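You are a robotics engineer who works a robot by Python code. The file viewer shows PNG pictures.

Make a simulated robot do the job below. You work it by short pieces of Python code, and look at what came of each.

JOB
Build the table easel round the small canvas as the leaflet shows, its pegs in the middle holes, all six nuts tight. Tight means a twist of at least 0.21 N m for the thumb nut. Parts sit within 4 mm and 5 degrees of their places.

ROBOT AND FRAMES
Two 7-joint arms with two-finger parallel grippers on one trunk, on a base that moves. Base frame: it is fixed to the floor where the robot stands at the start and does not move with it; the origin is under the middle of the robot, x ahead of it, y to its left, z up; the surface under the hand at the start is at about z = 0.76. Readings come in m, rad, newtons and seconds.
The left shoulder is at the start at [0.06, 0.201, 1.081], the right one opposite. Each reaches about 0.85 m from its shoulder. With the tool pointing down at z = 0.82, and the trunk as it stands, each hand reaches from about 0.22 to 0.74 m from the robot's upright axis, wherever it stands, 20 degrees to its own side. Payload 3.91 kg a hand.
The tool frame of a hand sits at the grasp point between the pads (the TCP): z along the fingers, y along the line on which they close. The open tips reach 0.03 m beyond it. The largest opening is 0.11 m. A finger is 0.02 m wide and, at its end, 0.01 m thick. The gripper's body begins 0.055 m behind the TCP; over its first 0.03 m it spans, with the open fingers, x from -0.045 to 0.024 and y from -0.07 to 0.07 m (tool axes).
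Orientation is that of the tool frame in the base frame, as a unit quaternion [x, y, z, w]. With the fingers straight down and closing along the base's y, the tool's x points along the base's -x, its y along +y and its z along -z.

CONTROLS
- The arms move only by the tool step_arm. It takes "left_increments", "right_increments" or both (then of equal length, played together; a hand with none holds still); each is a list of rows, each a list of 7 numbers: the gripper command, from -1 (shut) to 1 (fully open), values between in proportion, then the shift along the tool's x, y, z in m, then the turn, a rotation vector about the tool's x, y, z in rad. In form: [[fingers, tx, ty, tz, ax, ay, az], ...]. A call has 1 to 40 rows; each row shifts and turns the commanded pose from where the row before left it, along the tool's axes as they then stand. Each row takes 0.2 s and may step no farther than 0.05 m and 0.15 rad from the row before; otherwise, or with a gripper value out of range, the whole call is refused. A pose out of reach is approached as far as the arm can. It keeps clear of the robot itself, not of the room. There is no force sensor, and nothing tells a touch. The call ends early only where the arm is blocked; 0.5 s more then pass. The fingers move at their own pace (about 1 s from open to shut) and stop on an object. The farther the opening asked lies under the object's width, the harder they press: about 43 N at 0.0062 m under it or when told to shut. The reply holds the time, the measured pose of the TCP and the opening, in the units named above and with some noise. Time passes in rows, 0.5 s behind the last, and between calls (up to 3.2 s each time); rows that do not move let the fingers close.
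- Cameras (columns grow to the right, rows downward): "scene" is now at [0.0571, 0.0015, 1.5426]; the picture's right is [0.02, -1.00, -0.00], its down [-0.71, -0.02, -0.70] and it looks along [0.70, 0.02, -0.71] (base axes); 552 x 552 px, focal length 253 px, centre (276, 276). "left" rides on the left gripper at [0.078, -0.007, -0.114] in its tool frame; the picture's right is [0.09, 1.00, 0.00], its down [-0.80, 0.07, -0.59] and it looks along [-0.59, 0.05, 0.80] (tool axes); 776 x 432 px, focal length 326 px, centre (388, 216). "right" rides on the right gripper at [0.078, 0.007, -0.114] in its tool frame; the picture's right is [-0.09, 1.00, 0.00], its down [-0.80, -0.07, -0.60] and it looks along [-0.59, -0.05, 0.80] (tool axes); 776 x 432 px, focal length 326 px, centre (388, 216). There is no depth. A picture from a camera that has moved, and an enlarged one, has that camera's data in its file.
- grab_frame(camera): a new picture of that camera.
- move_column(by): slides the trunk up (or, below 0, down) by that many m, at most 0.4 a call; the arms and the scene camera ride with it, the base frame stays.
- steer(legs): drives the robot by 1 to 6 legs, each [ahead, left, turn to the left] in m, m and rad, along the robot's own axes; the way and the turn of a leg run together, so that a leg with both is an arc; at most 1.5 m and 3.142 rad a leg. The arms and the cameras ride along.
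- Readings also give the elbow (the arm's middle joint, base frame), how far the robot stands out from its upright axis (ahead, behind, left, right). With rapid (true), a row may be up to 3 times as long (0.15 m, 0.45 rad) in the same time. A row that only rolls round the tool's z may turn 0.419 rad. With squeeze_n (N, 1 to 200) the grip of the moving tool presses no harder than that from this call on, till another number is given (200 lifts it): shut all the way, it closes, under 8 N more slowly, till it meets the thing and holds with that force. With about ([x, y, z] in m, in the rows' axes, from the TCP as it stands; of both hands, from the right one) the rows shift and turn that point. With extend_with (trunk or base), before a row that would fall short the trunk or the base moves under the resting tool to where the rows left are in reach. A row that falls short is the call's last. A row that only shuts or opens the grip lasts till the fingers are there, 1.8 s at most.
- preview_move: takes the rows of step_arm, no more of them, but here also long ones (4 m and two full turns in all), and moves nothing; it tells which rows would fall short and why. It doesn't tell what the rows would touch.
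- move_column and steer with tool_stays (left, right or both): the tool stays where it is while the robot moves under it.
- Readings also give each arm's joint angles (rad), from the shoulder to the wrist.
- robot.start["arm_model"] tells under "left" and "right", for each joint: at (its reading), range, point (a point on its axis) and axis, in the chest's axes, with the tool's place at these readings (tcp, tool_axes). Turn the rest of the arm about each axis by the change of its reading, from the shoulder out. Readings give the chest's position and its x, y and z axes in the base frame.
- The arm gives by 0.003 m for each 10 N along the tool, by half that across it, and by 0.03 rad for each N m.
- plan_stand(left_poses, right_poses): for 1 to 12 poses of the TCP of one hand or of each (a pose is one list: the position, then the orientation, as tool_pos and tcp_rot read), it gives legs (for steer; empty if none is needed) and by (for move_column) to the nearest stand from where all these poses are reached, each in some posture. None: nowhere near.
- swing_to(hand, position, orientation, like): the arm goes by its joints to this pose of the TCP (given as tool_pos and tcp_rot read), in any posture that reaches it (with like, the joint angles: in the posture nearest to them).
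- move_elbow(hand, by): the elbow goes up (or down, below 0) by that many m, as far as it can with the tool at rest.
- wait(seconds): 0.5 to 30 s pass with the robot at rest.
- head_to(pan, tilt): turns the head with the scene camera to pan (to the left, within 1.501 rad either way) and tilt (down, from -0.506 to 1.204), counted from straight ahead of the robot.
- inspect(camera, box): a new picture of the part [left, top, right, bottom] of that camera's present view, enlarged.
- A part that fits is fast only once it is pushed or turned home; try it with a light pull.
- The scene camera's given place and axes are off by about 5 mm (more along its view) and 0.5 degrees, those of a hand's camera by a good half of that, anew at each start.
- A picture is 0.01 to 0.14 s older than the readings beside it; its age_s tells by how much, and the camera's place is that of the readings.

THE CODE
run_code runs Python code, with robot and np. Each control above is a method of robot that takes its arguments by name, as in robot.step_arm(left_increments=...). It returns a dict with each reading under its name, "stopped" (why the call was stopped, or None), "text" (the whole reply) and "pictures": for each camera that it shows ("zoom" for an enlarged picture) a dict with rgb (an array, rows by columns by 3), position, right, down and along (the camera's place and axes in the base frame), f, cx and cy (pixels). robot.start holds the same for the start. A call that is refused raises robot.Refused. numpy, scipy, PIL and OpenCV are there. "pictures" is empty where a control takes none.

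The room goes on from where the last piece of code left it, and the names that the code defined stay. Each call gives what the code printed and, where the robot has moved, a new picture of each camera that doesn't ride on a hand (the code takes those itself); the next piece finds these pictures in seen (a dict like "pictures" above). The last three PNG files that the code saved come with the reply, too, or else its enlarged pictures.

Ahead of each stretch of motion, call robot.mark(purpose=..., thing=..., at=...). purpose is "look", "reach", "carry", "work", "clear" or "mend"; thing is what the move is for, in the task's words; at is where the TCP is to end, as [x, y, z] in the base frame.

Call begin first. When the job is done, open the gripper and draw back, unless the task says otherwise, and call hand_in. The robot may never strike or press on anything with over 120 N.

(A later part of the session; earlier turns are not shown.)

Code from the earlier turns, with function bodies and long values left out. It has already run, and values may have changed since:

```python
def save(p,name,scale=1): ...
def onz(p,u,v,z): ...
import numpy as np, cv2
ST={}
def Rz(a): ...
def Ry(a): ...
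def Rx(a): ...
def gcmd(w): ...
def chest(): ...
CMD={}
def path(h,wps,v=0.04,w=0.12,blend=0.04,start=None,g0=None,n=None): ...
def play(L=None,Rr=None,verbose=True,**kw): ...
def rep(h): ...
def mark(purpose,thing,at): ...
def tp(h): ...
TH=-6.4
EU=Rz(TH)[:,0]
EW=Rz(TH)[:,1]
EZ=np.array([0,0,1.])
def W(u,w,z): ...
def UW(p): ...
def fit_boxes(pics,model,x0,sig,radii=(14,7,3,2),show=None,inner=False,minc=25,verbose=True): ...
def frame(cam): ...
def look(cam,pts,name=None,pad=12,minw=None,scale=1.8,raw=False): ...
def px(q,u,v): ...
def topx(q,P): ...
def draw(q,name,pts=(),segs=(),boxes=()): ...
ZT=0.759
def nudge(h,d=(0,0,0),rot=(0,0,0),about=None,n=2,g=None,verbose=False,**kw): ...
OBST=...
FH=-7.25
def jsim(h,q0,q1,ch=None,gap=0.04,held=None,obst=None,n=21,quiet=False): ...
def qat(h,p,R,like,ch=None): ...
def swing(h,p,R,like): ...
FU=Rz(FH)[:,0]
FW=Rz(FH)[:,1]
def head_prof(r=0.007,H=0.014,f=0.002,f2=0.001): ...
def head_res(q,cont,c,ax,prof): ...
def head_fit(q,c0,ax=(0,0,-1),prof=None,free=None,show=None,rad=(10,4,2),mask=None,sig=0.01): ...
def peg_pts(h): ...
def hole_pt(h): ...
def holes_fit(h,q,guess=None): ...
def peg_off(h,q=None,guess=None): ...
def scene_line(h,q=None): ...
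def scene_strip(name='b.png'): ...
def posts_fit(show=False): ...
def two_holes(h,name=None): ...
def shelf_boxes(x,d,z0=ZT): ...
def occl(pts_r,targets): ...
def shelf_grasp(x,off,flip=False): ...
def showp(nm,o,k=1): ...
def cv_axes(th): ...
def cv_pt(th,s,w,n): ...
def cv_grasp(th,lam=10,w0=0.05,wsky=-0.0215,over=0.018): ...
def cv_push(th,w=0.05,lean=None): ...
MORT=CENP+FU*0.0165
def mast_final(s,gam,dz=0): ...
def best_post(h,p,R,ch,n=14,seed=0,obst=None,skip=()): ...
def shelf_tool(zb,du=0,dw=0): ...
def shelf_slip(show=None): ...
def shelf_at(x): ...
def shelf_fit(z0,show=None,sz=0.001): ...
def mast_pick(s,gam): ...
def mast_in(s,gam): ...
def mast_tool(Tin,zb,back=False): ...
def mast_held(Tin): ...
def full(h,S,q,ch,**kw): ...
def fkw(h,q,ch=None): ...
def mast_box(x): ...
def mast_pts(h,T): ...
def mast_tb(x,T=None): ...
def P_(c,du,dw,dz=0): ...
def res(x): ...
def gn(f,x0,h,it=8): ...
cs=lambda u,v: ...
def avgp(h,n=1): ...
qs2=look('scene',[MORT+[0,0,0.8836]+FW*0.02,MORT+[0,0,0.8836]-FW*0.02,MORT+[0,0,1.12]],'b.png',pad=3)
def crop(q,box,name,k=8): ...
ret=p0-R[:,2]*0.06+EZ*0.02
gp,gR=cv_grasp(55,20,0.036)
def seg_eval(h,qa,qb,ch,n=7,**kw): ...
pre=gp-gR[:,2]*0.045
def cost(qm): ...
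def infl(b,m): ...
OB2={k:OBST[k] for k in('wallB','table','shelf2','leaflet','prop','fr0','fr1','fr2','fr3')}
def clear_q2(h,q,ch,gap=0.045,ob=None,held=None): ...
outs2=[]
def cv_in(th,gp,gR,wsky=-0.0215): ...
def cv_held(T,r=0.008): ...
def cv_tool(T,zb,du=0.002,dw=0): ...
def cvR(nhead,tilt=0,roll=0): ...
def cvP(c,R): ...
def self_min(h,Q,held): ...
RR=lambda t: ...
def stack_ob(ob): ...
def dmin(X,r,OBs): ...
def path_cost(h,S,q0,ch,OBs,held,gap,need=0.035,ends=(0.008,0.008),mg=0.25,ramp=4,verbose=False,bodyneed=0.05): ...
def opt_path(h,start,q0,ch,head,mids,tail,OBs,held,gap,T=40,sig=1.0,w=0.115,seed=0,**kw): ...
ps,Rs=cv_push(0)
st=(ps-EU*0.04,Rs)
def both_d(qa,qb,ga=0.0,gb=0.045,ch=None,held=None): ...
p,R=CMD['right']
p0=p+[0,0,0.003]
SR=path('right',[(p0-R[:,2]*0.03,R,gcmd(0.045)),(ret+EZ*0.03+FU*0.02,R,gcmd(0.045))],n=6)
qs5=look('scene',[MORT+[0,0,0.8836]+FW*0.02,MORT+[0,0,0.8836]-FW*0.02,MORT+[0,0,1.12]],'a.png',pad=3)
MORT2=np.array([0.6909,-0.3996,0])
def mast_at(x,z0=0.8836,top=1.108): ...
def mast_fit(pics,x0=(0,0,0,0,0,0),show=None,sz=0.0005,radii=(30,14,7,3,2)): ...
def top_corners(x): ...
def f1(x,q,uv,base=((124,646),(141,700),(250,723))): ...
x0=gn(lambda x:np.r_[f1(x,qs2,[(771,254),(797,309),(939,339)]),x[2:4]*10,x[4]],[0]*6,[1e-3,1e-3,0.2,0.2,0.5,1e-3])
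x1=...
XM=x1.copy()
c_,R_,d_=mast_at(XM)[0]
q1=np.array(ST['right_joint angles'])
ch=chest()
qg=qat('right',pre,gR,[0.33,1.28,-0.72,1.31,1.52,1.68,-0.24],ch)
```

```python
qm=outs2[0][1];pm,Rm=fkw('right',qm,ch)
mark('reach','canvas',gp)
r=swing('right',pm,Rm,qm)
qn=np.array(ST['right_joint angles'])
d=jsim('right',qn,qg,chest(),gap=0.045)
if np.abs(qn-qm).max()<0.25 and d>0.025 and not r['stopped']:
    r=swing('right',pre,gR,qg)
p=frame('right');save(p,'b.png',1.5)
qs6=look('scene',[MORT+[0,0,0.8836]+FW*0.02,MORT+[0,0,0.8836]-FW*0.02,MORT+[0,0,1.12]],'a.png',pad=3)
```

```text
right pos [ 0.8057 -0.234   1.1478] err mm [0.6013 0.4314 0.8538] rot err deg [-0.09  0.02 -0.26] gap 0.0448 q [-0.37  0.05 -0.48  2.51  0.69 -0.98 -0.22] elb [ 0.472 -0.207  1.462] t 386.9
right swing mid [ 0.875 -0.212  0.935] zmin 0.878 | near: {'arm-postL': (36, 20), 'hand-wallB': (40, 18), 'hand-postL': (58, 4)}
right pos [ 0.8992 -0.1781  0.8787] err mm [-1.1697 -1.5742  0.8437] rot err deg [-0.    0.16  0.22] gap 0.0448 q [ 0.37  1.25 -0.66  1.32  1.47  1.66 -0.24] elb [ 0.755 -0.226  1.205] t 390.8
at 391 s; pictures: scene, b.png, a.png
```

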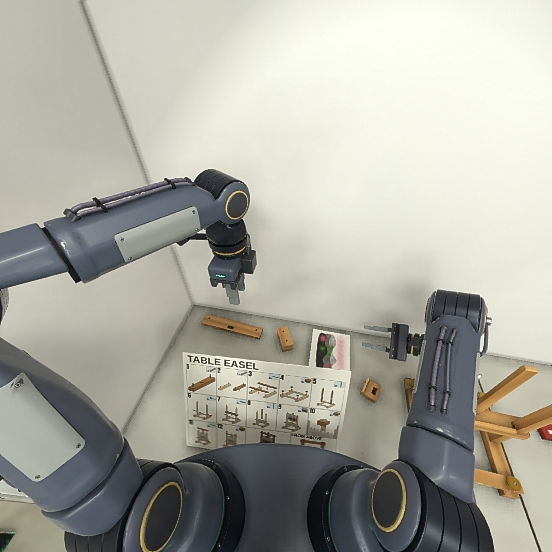

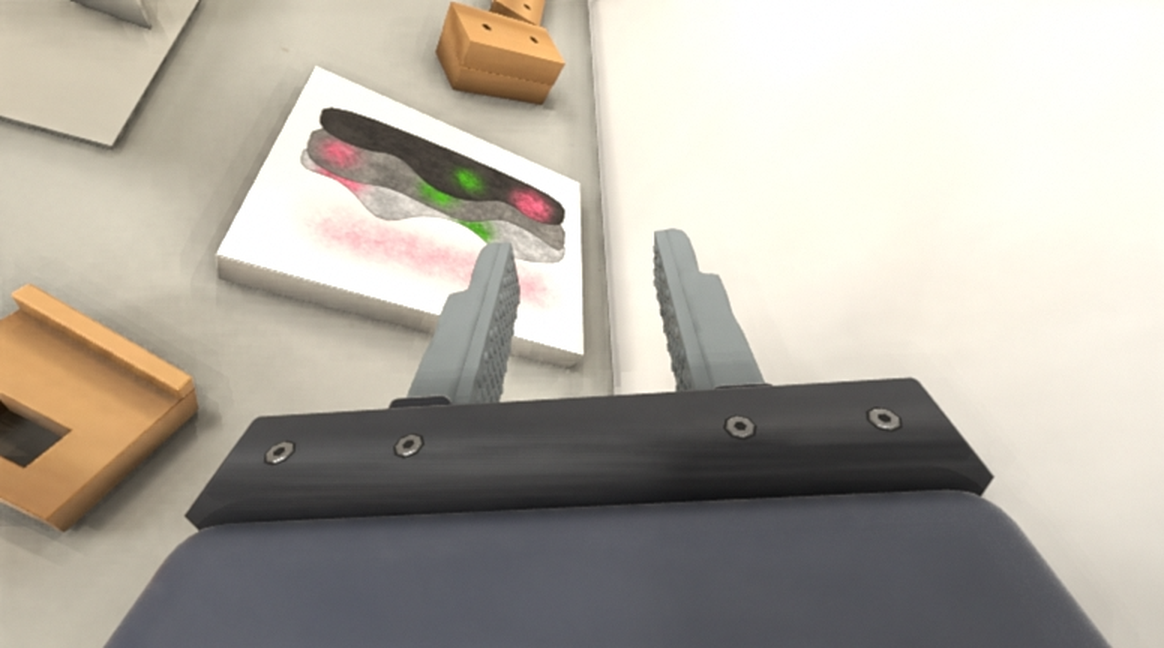

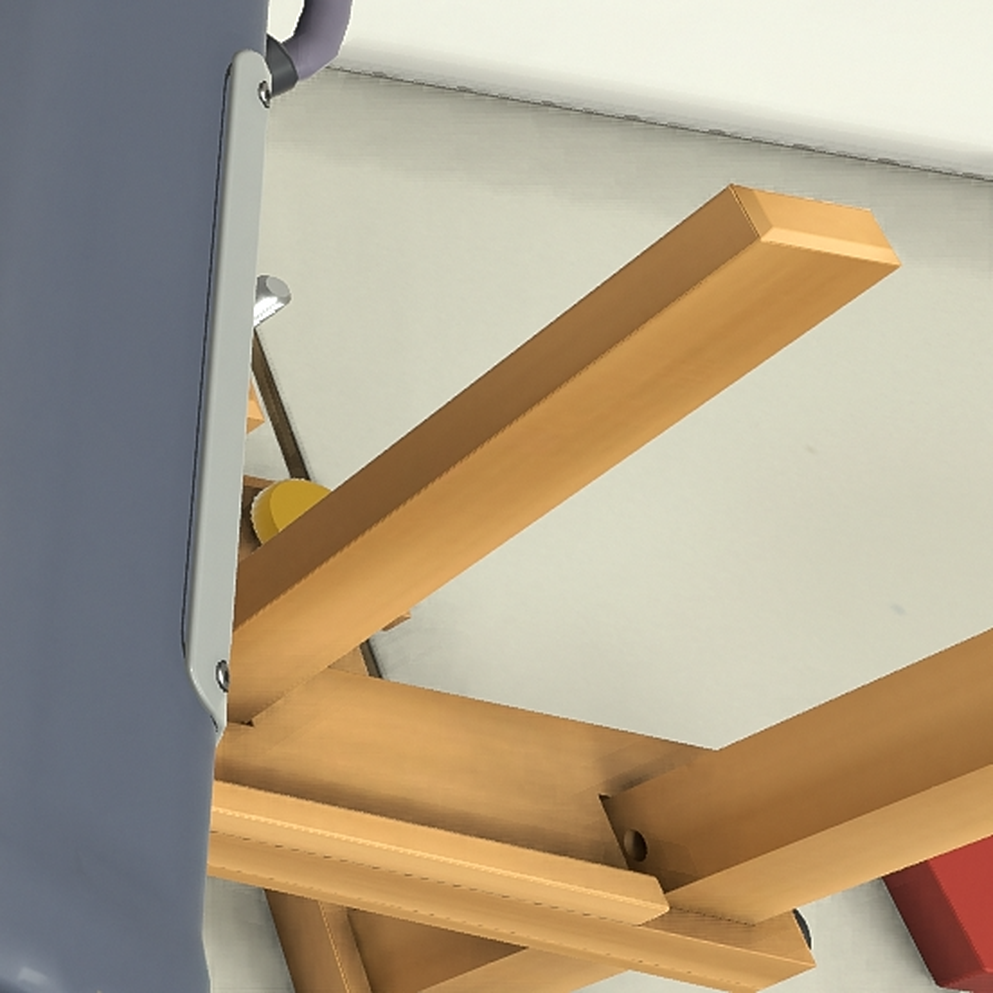

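```python
mark('reach','canvas',st[0])
SL=path('left',[((0.80,0,0.95),Rs,-1),(st[0]+EZ*0.03,Rs,-1),(st[0]+EZ*0.002,Rs,-1)])
r=play(SL,None)
cor=[W(0.804,-0.0215,ZT+0.016),W(0.972,-0.0215,ZT+0.016),W(0.972,0.116,ZT+0.016),W(0.804,0.116,ZT+0.016)]
qr=look('right',cor+[st[0]],'a.png',pad=15)
ql=frame('left');save(ql,'b.png',1.6)
```

```text
left pos [ 0.7885 -0.0381  0.7941] err mm [ 0.147   0.0144 -0.4898] rot err deg [ 0.34 -0.03  0.1 ] gap 0.0001 q [-0.48  1.55  0.32  1.15 -0.7   0.96 -0.61] elb [0.73  0.179 1.202] t 394.7
at 395 s; pictures: scene, a.png, b.png
```

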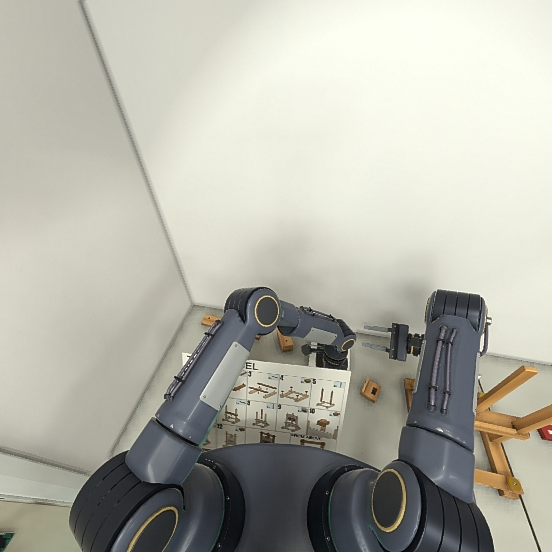

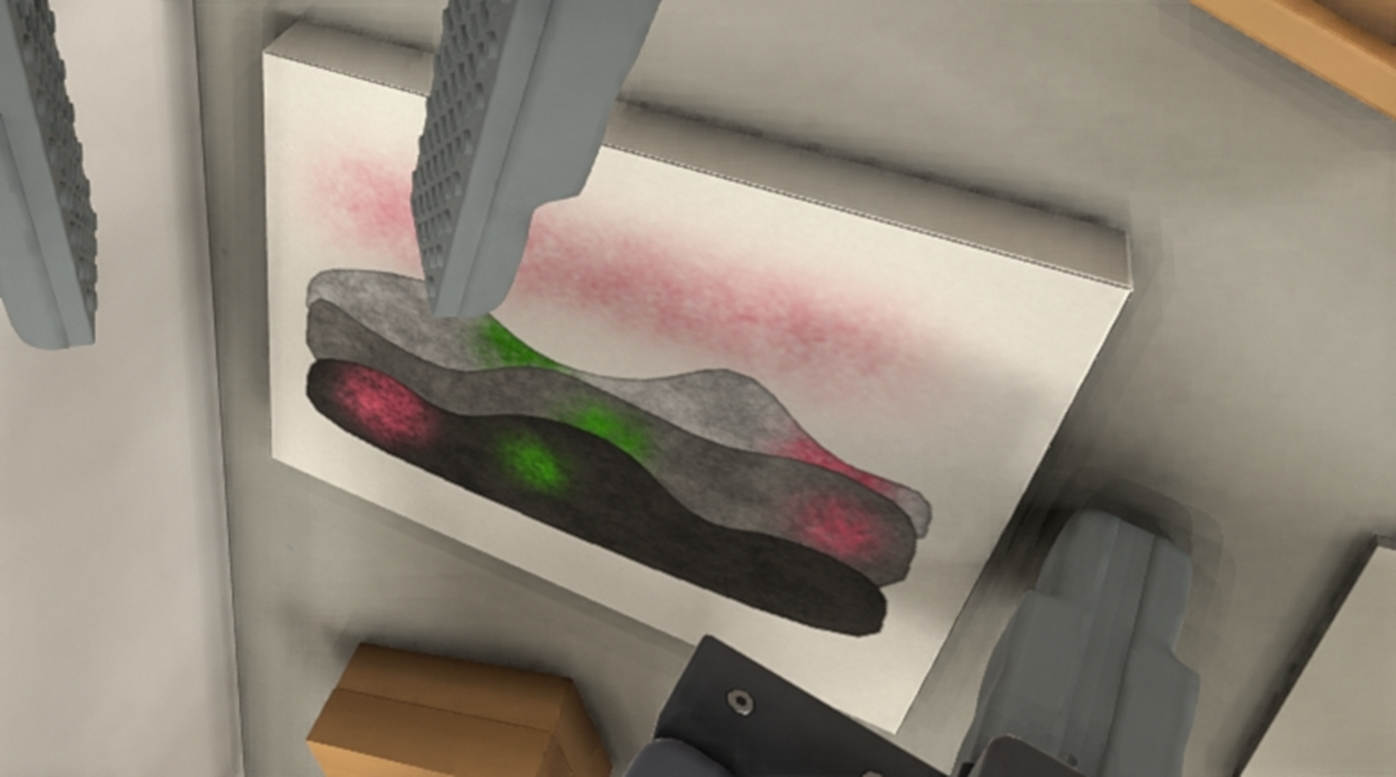

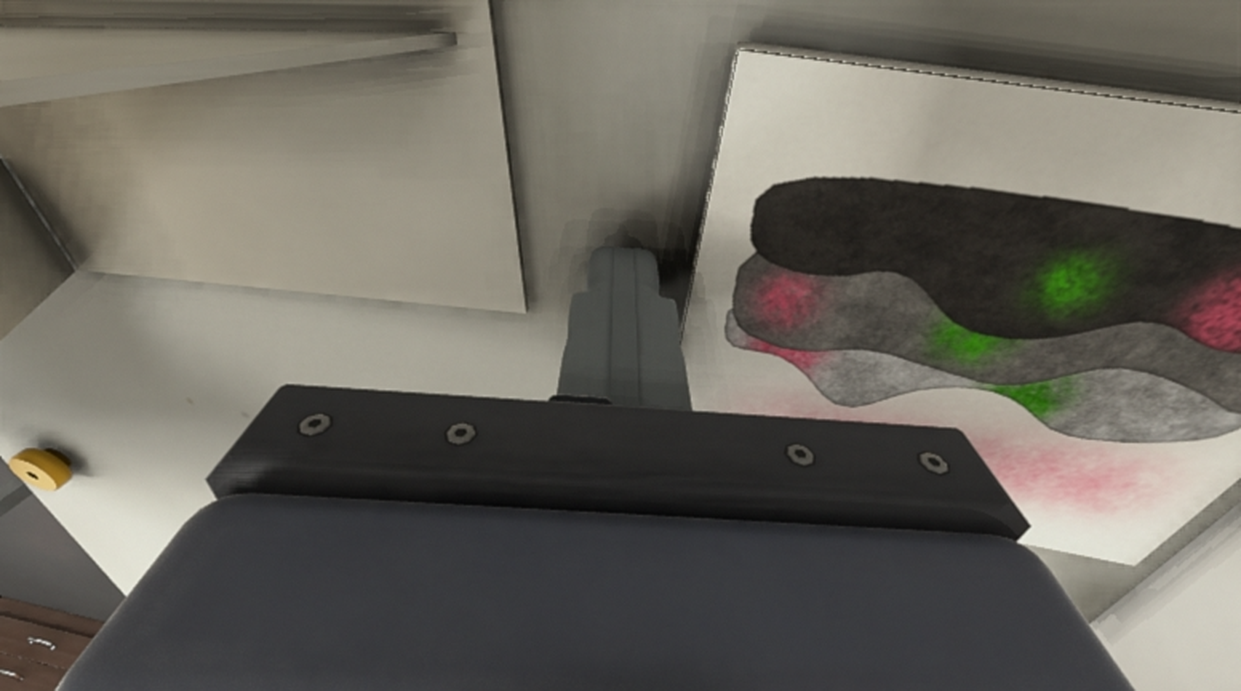

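```python
def cvbox(x,d=(0.168,0.138,0.016)):
    R=Rz(TH+x[3]);return W(x[0],x[1],x[2]),R
def f2(x):
    c,R=cvbox(x);L,Wd,H=x[4:7]
    P=[(1,-1,1),(-1,-1,1),(-1,1,1),(1,1,1),(1,-1,0),(-1,-1,0)];uv=[(263,52),(1133,290),(893,733),(273,457),(295,20),(1128,229)]
    return np.r_[np.ravel([topx(qr,c+R@[a*L/2,b*Wd/2,h*H]) for a,b,h in P])-np.ravel(uv),(L-0.168)/0.0005]
x=gn(f2,[0.888,0.047,ZT,0,0.168,0.138,0.016],[1e-3]*3+[0.3]+[1e-3]*3);print(x.round(4),f2(x).round(1))
for uv in((191,0),(243,770)): print(UW(onz(*px(qr,*uv),x[2])).round(4))
for uv in((738,49),(1133,562),(681,340)): print('left cam',UW(onz(ql,uv[0]/1.6,uv[1]/1.6,ZT+0.016)).round(4))
a,A=tp('left');tip=a+A[:,2]*0.03;print('tip',UW(tip))
draw(qr,'a.png',pts=[tip+A[:,0]*0.0095,tip-A[:,0]*0.0095,tip-A[:,0]*0.0095+A[:,1]*0.008,tip-A[:,0]*0.0095-A[:,1]*0.008])
qz=look('right',[W(1.001,0,ZT),W(0.96,0.05,ZT+0.03)],'b.png',pad=10)
```

```text
[ 0.8885  0.0463  0.7608 -0.3197  0.168   0.1387  0.0172] [-1.1 -1.  -1.5 -1.6  2.2  0.7 -1.7  0.5  2.7 -0.9 -0.4  2.3 -0.1]
[ 1.0027 -0.0213  0.7608]
[1.0021 0.3488 0.7608]
left cam [0.8063 0.1151 0.775 ]
left cam [ 0.976  -0.0248  0.775 ]
left cam [0.8062 0.0353 0.775 ]
tip [0.7841 0.0508 0.7664]
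at 395 s; pictures: a.png, b.png
```

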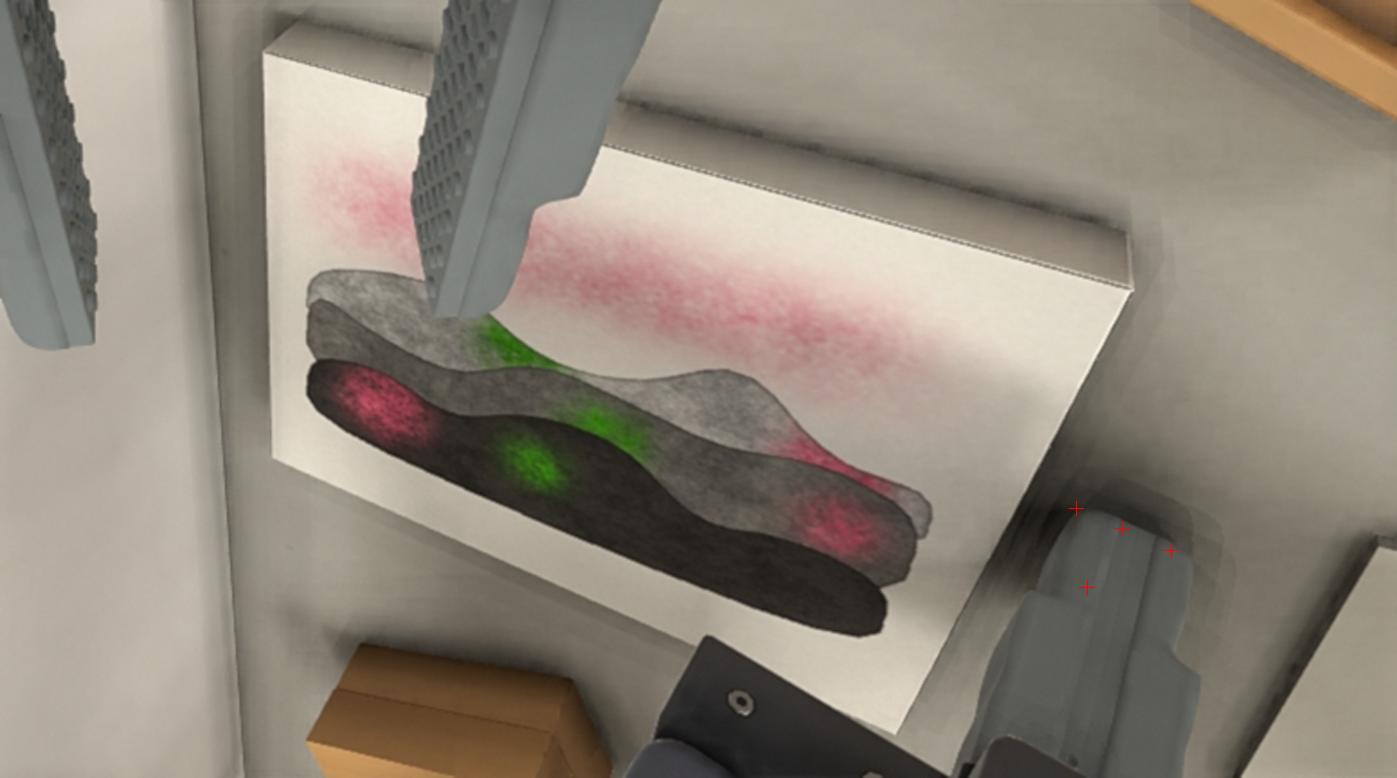

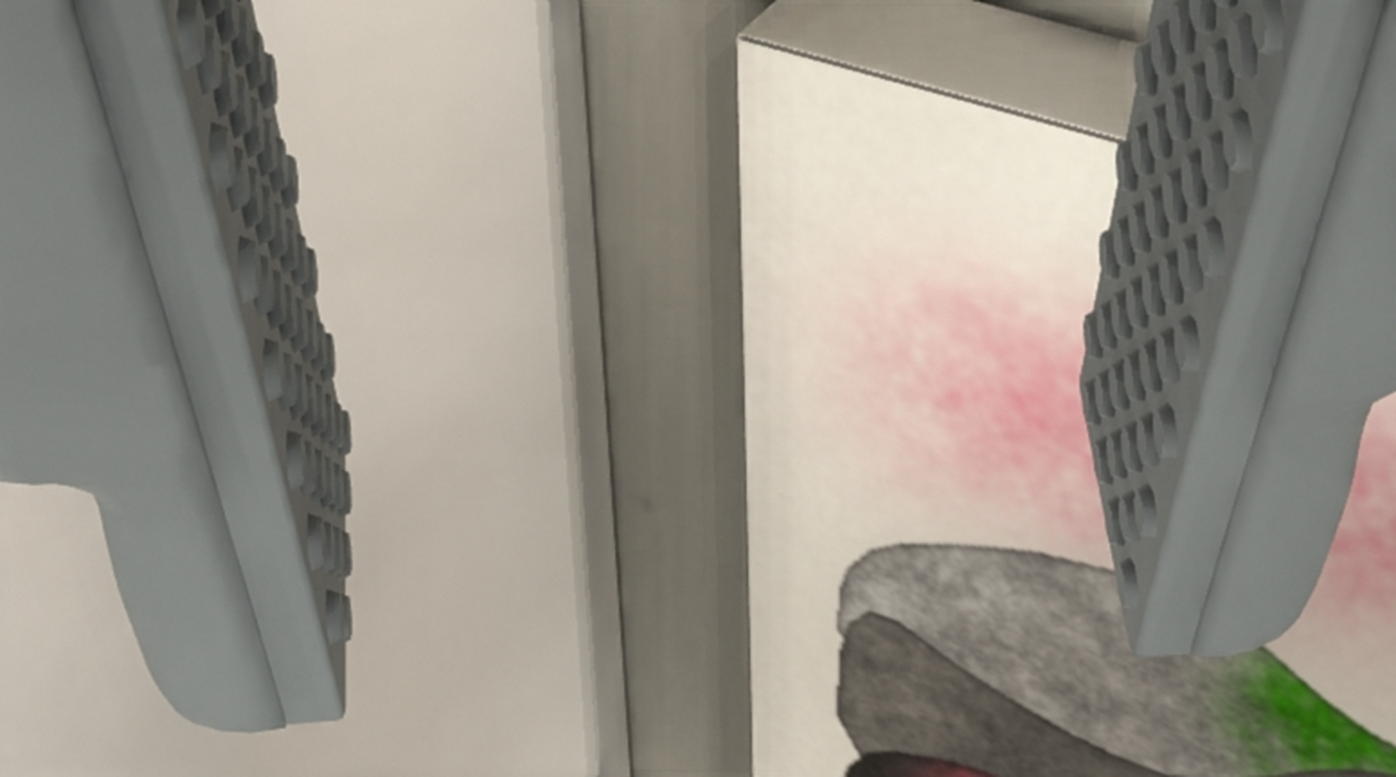

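```python
WP=0.047
p0L,R0L=cv_push(0,WP)
mark('work','canvas',cv_push(55,WP)[0])
SL=path('left',[(p0L-EU*0.028,R0L,-1),(p0L+EU*0.001,R0L,-1)],blend=0.005,n=7)
r=play(SL,None)
cor=[W(0.83,-0.0215,ZT+0.016),W(1.0,-0.0215,ZT+0.016),W(1.0,0.116,ZT+0.016),W(0.83,0.116,ZT+0.016)]
qr=look('right',cor+[p0L],'a.png',pad=15)
ql=look('left',[W(0.80,0.09,ZT),W(0.87,0.0,ZT+0.02)],'b.png',pad=10)
```

```text
left pos [ 0.83   -0.046   0.7941] err mm [ 1.2369 -0.3341  1.5102] rot err deg [0.35 0.13 0.11] gap 0.0001 q [-0.47  1.64  0.34  0.92 -0.68  1.08 -0.72] elb [0.732 0.173 1.174] t 396.4
at 396 s; pictures: scene, a.png, b.png
```

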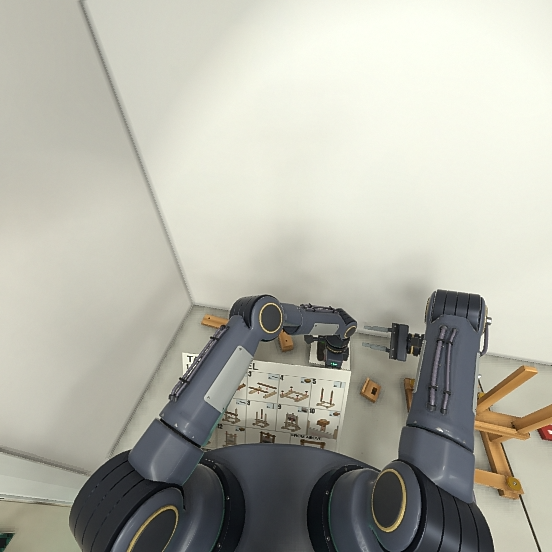

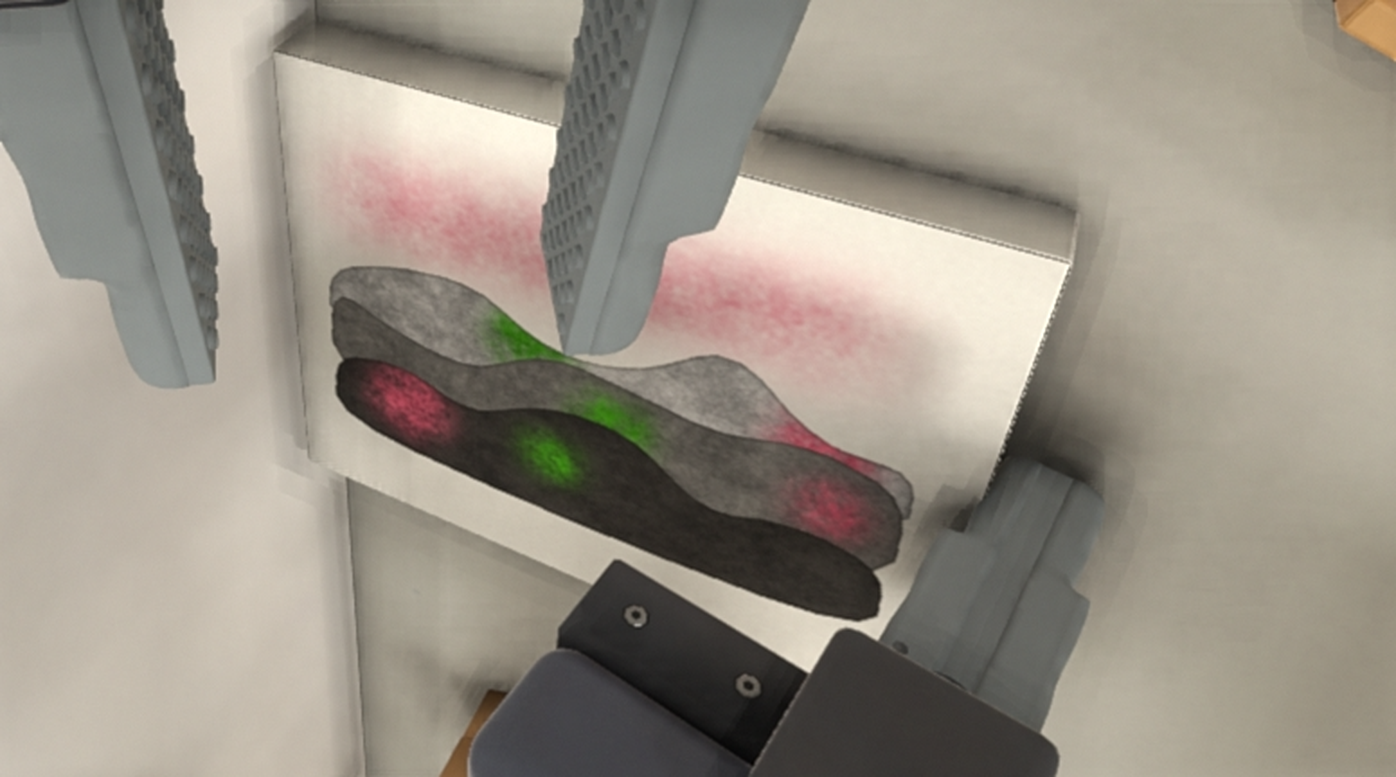

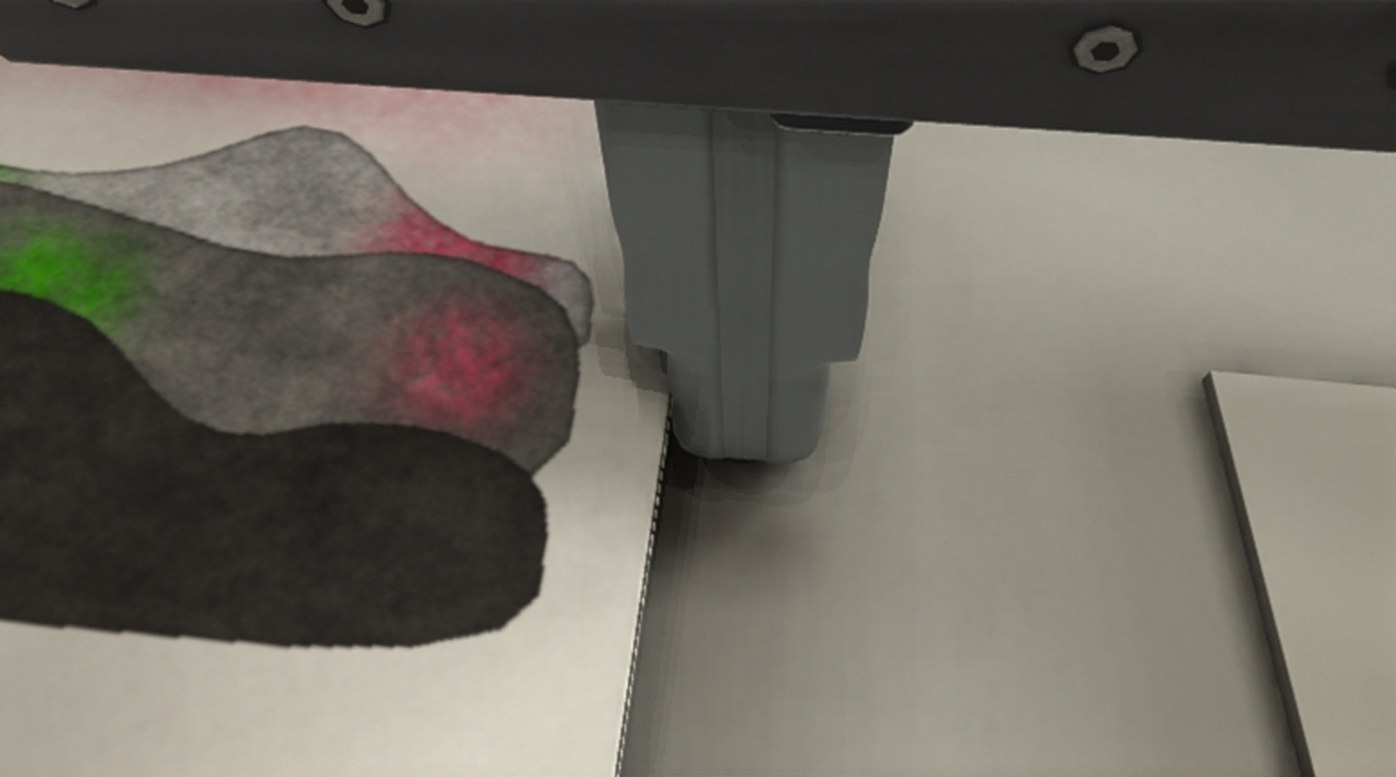

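```python
def cvfit(q,P,uv,x0):
    def f(x):
        c,R=cvbox(x);return np.r_[np.ravel([topx(q,c+R@[a*0.084,b*0.0693,h*0.017]) for a,b,h in P])-np.ravel(uv),(x[2]-0.7608)/0.0002]
    x=gn(f,x0,[1e-3]*3+[0.3]);print(x.round(4),f(x).round(1));return x
xc=cvfit(qr,[(1,-1,1),(-1,-1,1),(1,1,1),(1,-1,0),(-1,-1,0)],[(275,52),(1072,263),(310,459),(316,23),(1077,210)],[0.917,0.046,0.7608,0])
a0=tp('left')[0];cor_q=cor+[p0L]
nudge('left',EU*0.0025-EZ*0.001,n=1);rep('left');print('moved',((tp('left')[0]-a0)@EU*1000).round(2))
qr2=look('right',cor_q,'a.png',pad=15)
```

```text
[0.9191 0.0463 0.7603 0.136 ] [-1.3 -0.7 -0.8 -0.2  0.8  1.9 -2.8 -1.3  2.3  1.7 -2.4]
left pos [ 0.8308 -0.0454  0.7907] err mm [-0.4475  0.5446 -0.8898] rot err deg [0.35 0.13 0.11] gap 0.0001 q [-0.47  1.64  0.34  0.91 -0.68  1.08 -0.73] elb [0.731 0.17  1.174] t 396.9
moved 2.22
at 397 s; pictures: scene, a.png
```

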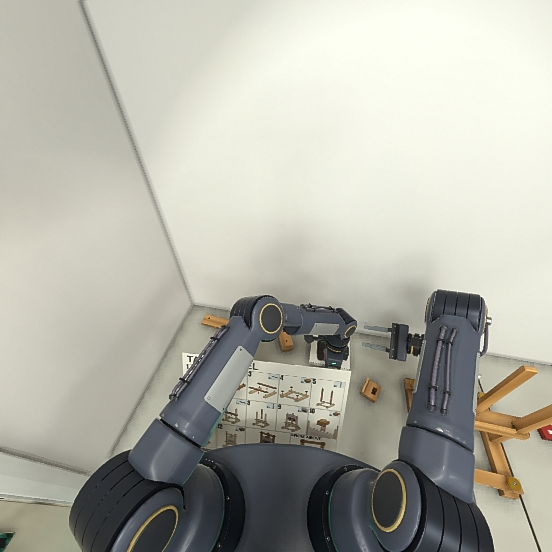

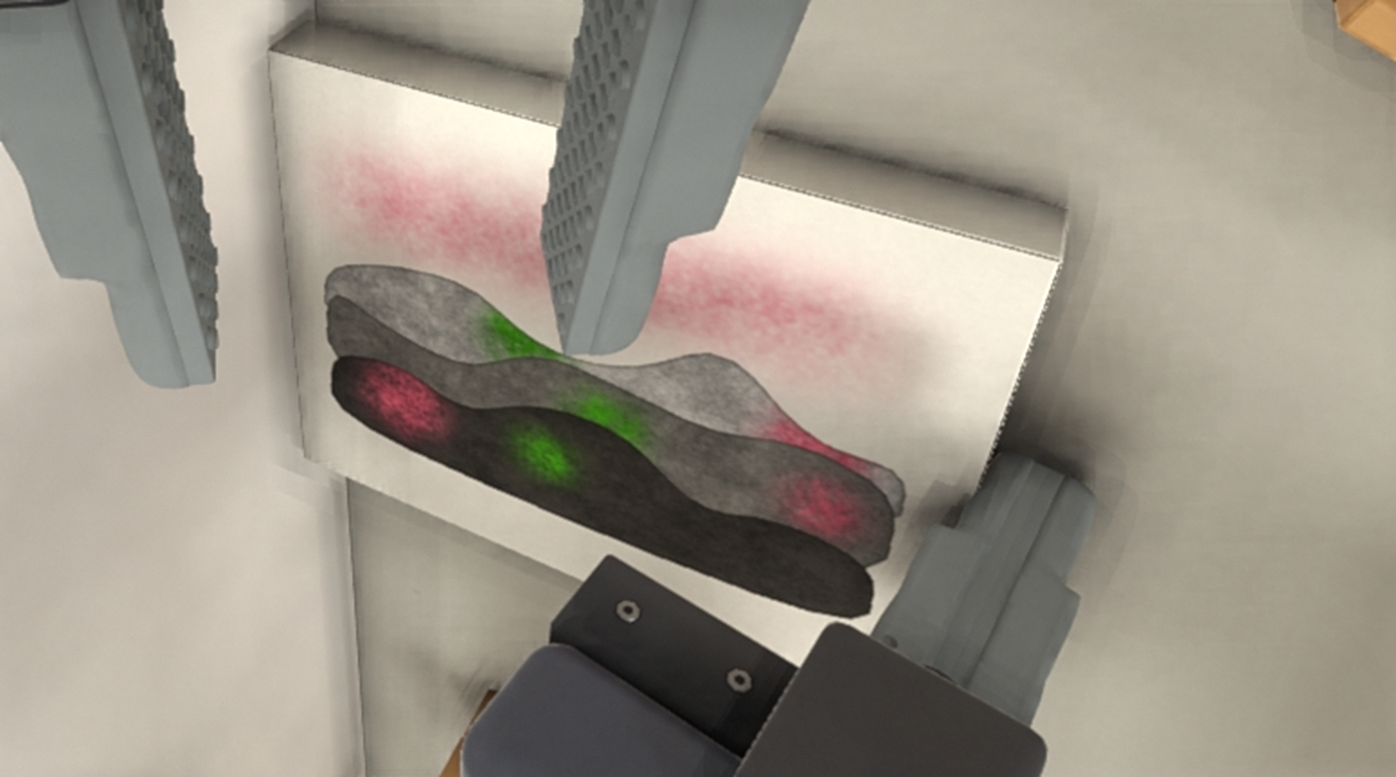

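```python
a0=tp('left')[0]
nudge('left',EU*0.004,n=2);rep('left');print('moved',((tp('left')[0]-a0)@EU*1000).round(2))
qr3=look('right',cor_q,'a.png',pad=15)
```

```text
left pos [ 0.8345 -0.0468  0.7914] err mm [-0.7226 -0.4095 -0.1898] rot err deg [0.28 0.22 0.11] gap 0.0001 q [-0.47  1.65  0.35  0.88 -0.67  1.09 -0.74] elb [0.733 0.171 1.17 ] t 397.8
moved 5.35
at 398 s; pictures: scene, a.png
```

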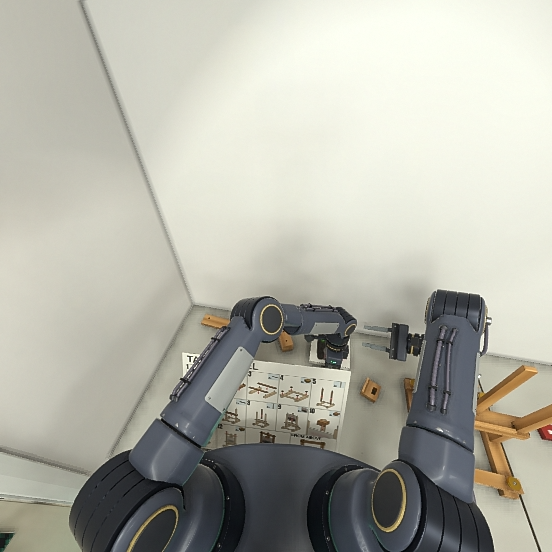

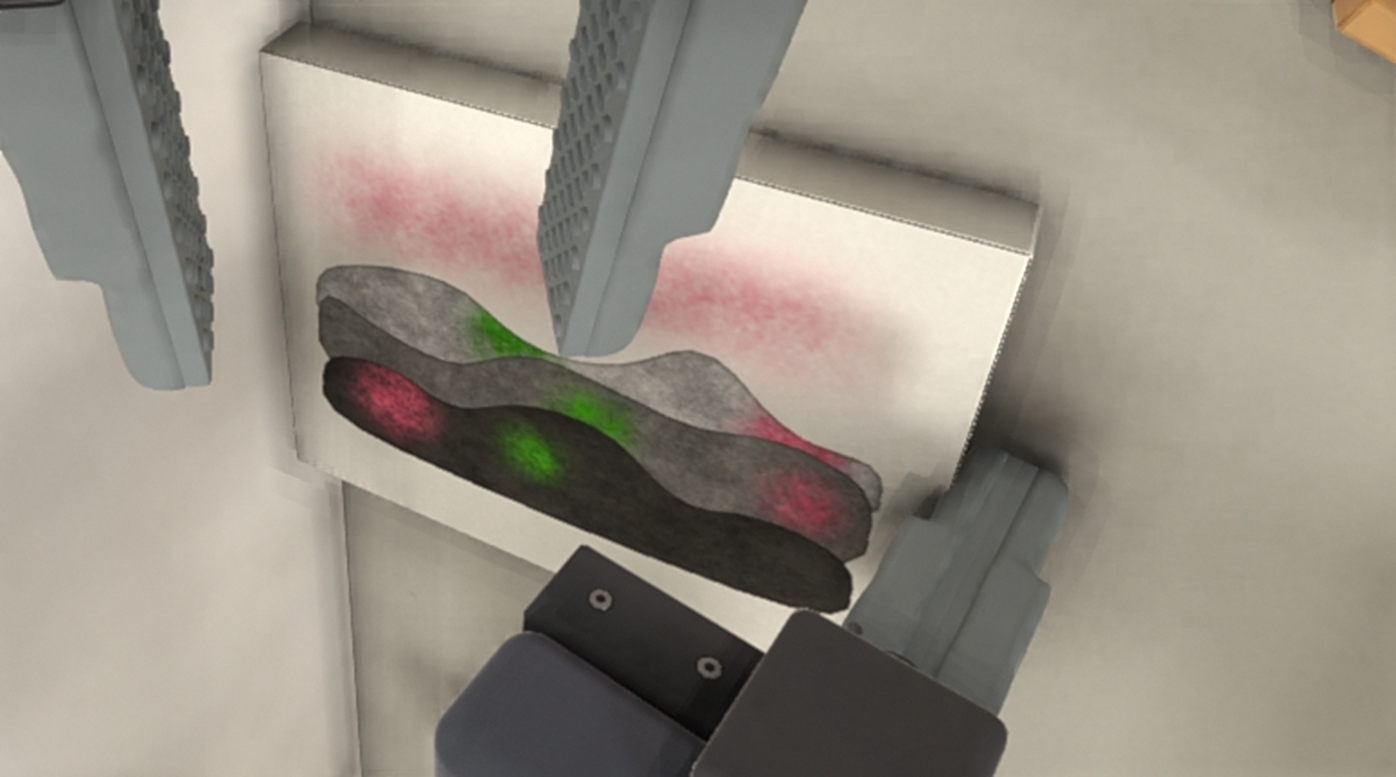

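```python
qa=look('scene',[W(1.0,0.62,ZT),W(0.9,0.5,ZT),W(1.0,0.62,ZT+0.15)],'a.png',pad=10)
p=frame('right');save(p,'b.png',1.6)
pl=frame('left');save(pl,'c.png',1.6)
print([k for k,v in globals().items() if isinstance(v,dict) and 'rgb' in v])
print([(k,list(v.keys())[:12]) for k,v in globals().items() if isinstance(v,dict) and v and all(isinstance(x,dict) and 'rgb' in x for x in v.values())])
```

```text
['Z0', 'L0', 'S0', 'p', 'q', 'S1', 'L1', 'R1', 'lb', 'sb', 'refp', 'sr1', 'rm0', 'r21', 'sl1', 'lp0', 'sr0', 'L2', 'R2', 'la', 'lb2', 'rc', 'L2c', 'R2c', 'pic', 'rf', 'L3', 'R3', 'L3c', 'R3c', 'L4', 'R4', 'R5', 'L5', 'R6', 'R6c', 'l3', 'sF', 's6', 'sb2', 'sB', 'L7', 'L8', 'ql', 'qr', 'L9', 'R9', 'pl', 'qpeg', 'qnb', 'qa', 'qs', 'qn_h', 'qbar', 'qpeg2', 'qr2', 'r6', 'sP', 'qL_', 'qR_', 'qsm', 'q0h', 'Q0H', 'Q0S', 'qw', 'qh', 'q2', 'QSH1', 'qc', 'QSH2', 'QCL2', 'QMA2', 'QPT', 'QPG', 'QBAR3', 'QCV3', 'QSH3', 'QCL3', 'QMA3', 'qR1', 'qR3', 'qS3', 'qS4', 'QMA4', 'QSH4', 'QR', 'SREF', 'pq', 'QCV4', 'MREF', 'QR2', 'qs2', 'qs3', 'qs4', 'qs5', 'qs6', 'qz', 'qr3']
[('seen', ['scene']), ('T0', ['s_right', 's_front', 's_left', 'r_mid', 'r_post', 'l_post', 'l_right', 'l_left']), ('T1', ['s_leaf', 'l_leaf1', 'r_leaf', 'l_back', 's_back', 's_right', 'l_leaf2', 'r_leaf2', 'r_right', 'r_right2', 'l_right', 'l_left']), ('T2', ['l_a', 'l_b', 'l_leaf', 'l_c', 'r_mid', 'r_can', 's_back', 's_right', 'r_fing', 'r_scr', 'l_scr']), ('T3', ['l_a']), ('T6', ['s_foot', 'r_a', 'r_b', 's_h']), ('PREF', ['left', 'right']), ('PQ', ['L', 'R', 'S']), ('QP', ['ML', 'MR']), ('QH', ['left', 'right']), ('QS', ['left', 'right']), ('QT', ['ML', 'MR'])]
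at 398 s; pictures: a.png, b.png, c.png
```

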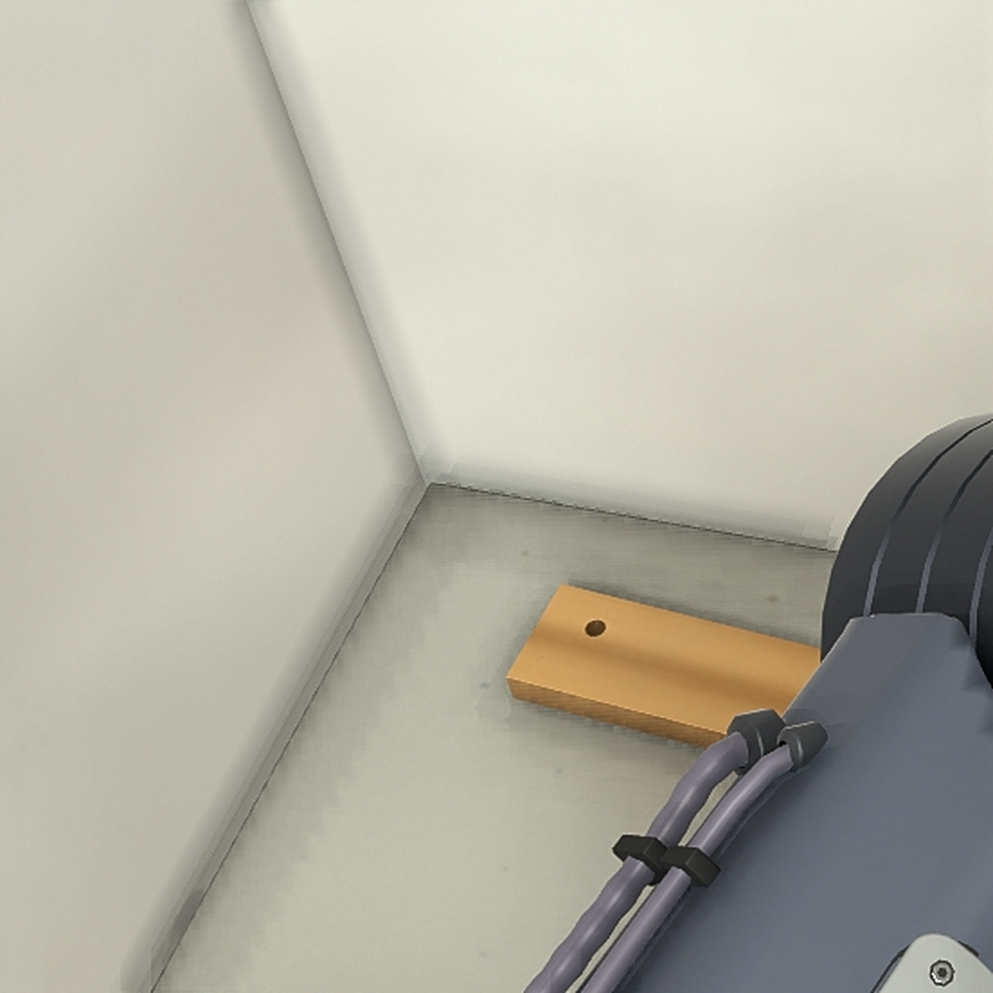

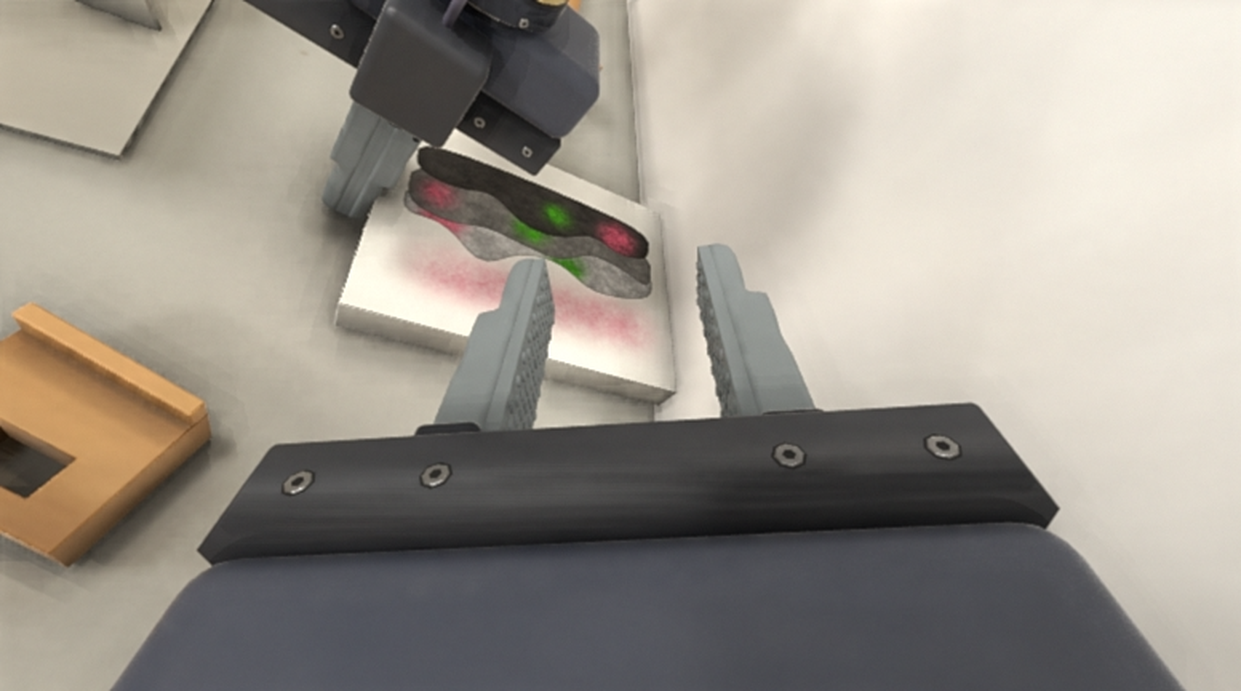

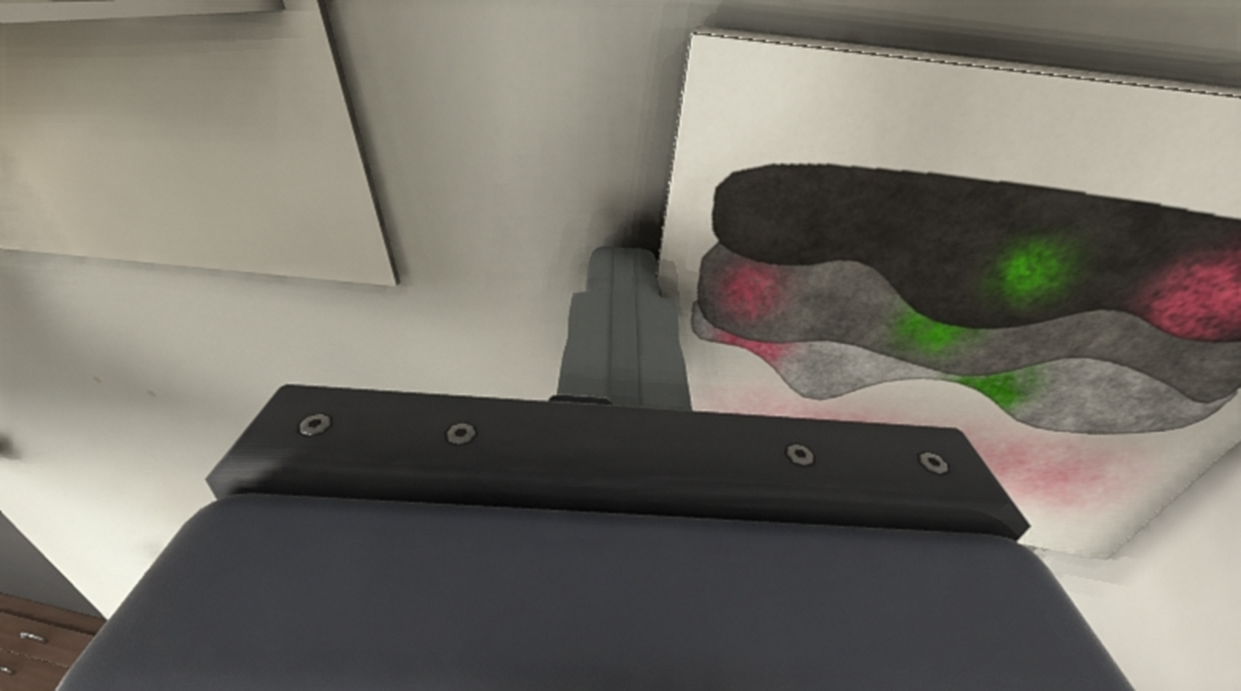

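```python
tc=onz(*px(qa,431,483),ZT);print('table corner',UW(tc))
o=np.array(qa['position'])
for uv in((249,0),(424,482)):
    P=onz(*px(qa,*uv),ZT);d=UW(P)[:2]-UW(o)[:2];d/=np.linalg.norm(d);e=UW(tc)[:2]-UW(o)[:2];print('dir',d.round(3),'offset left of the table corner mm',round(1000*(e[0]*d[1]-e[1]*d[0]),2))
qb=look('right',[tc,tc+[0,0,0.1],tc-EW*0.2],'b.png',pad=10)
print(topx(qb,tc))
```

```text
table corner [1.0024 0.627  0.759 ]
dir [0.775 0.632] offset left of the table corner mm 0.78
dir [0.774 0.634] offset left of the table corner mm 2.32
[ 785.9 1007.2]
at 398 s; pictures: b.png
```

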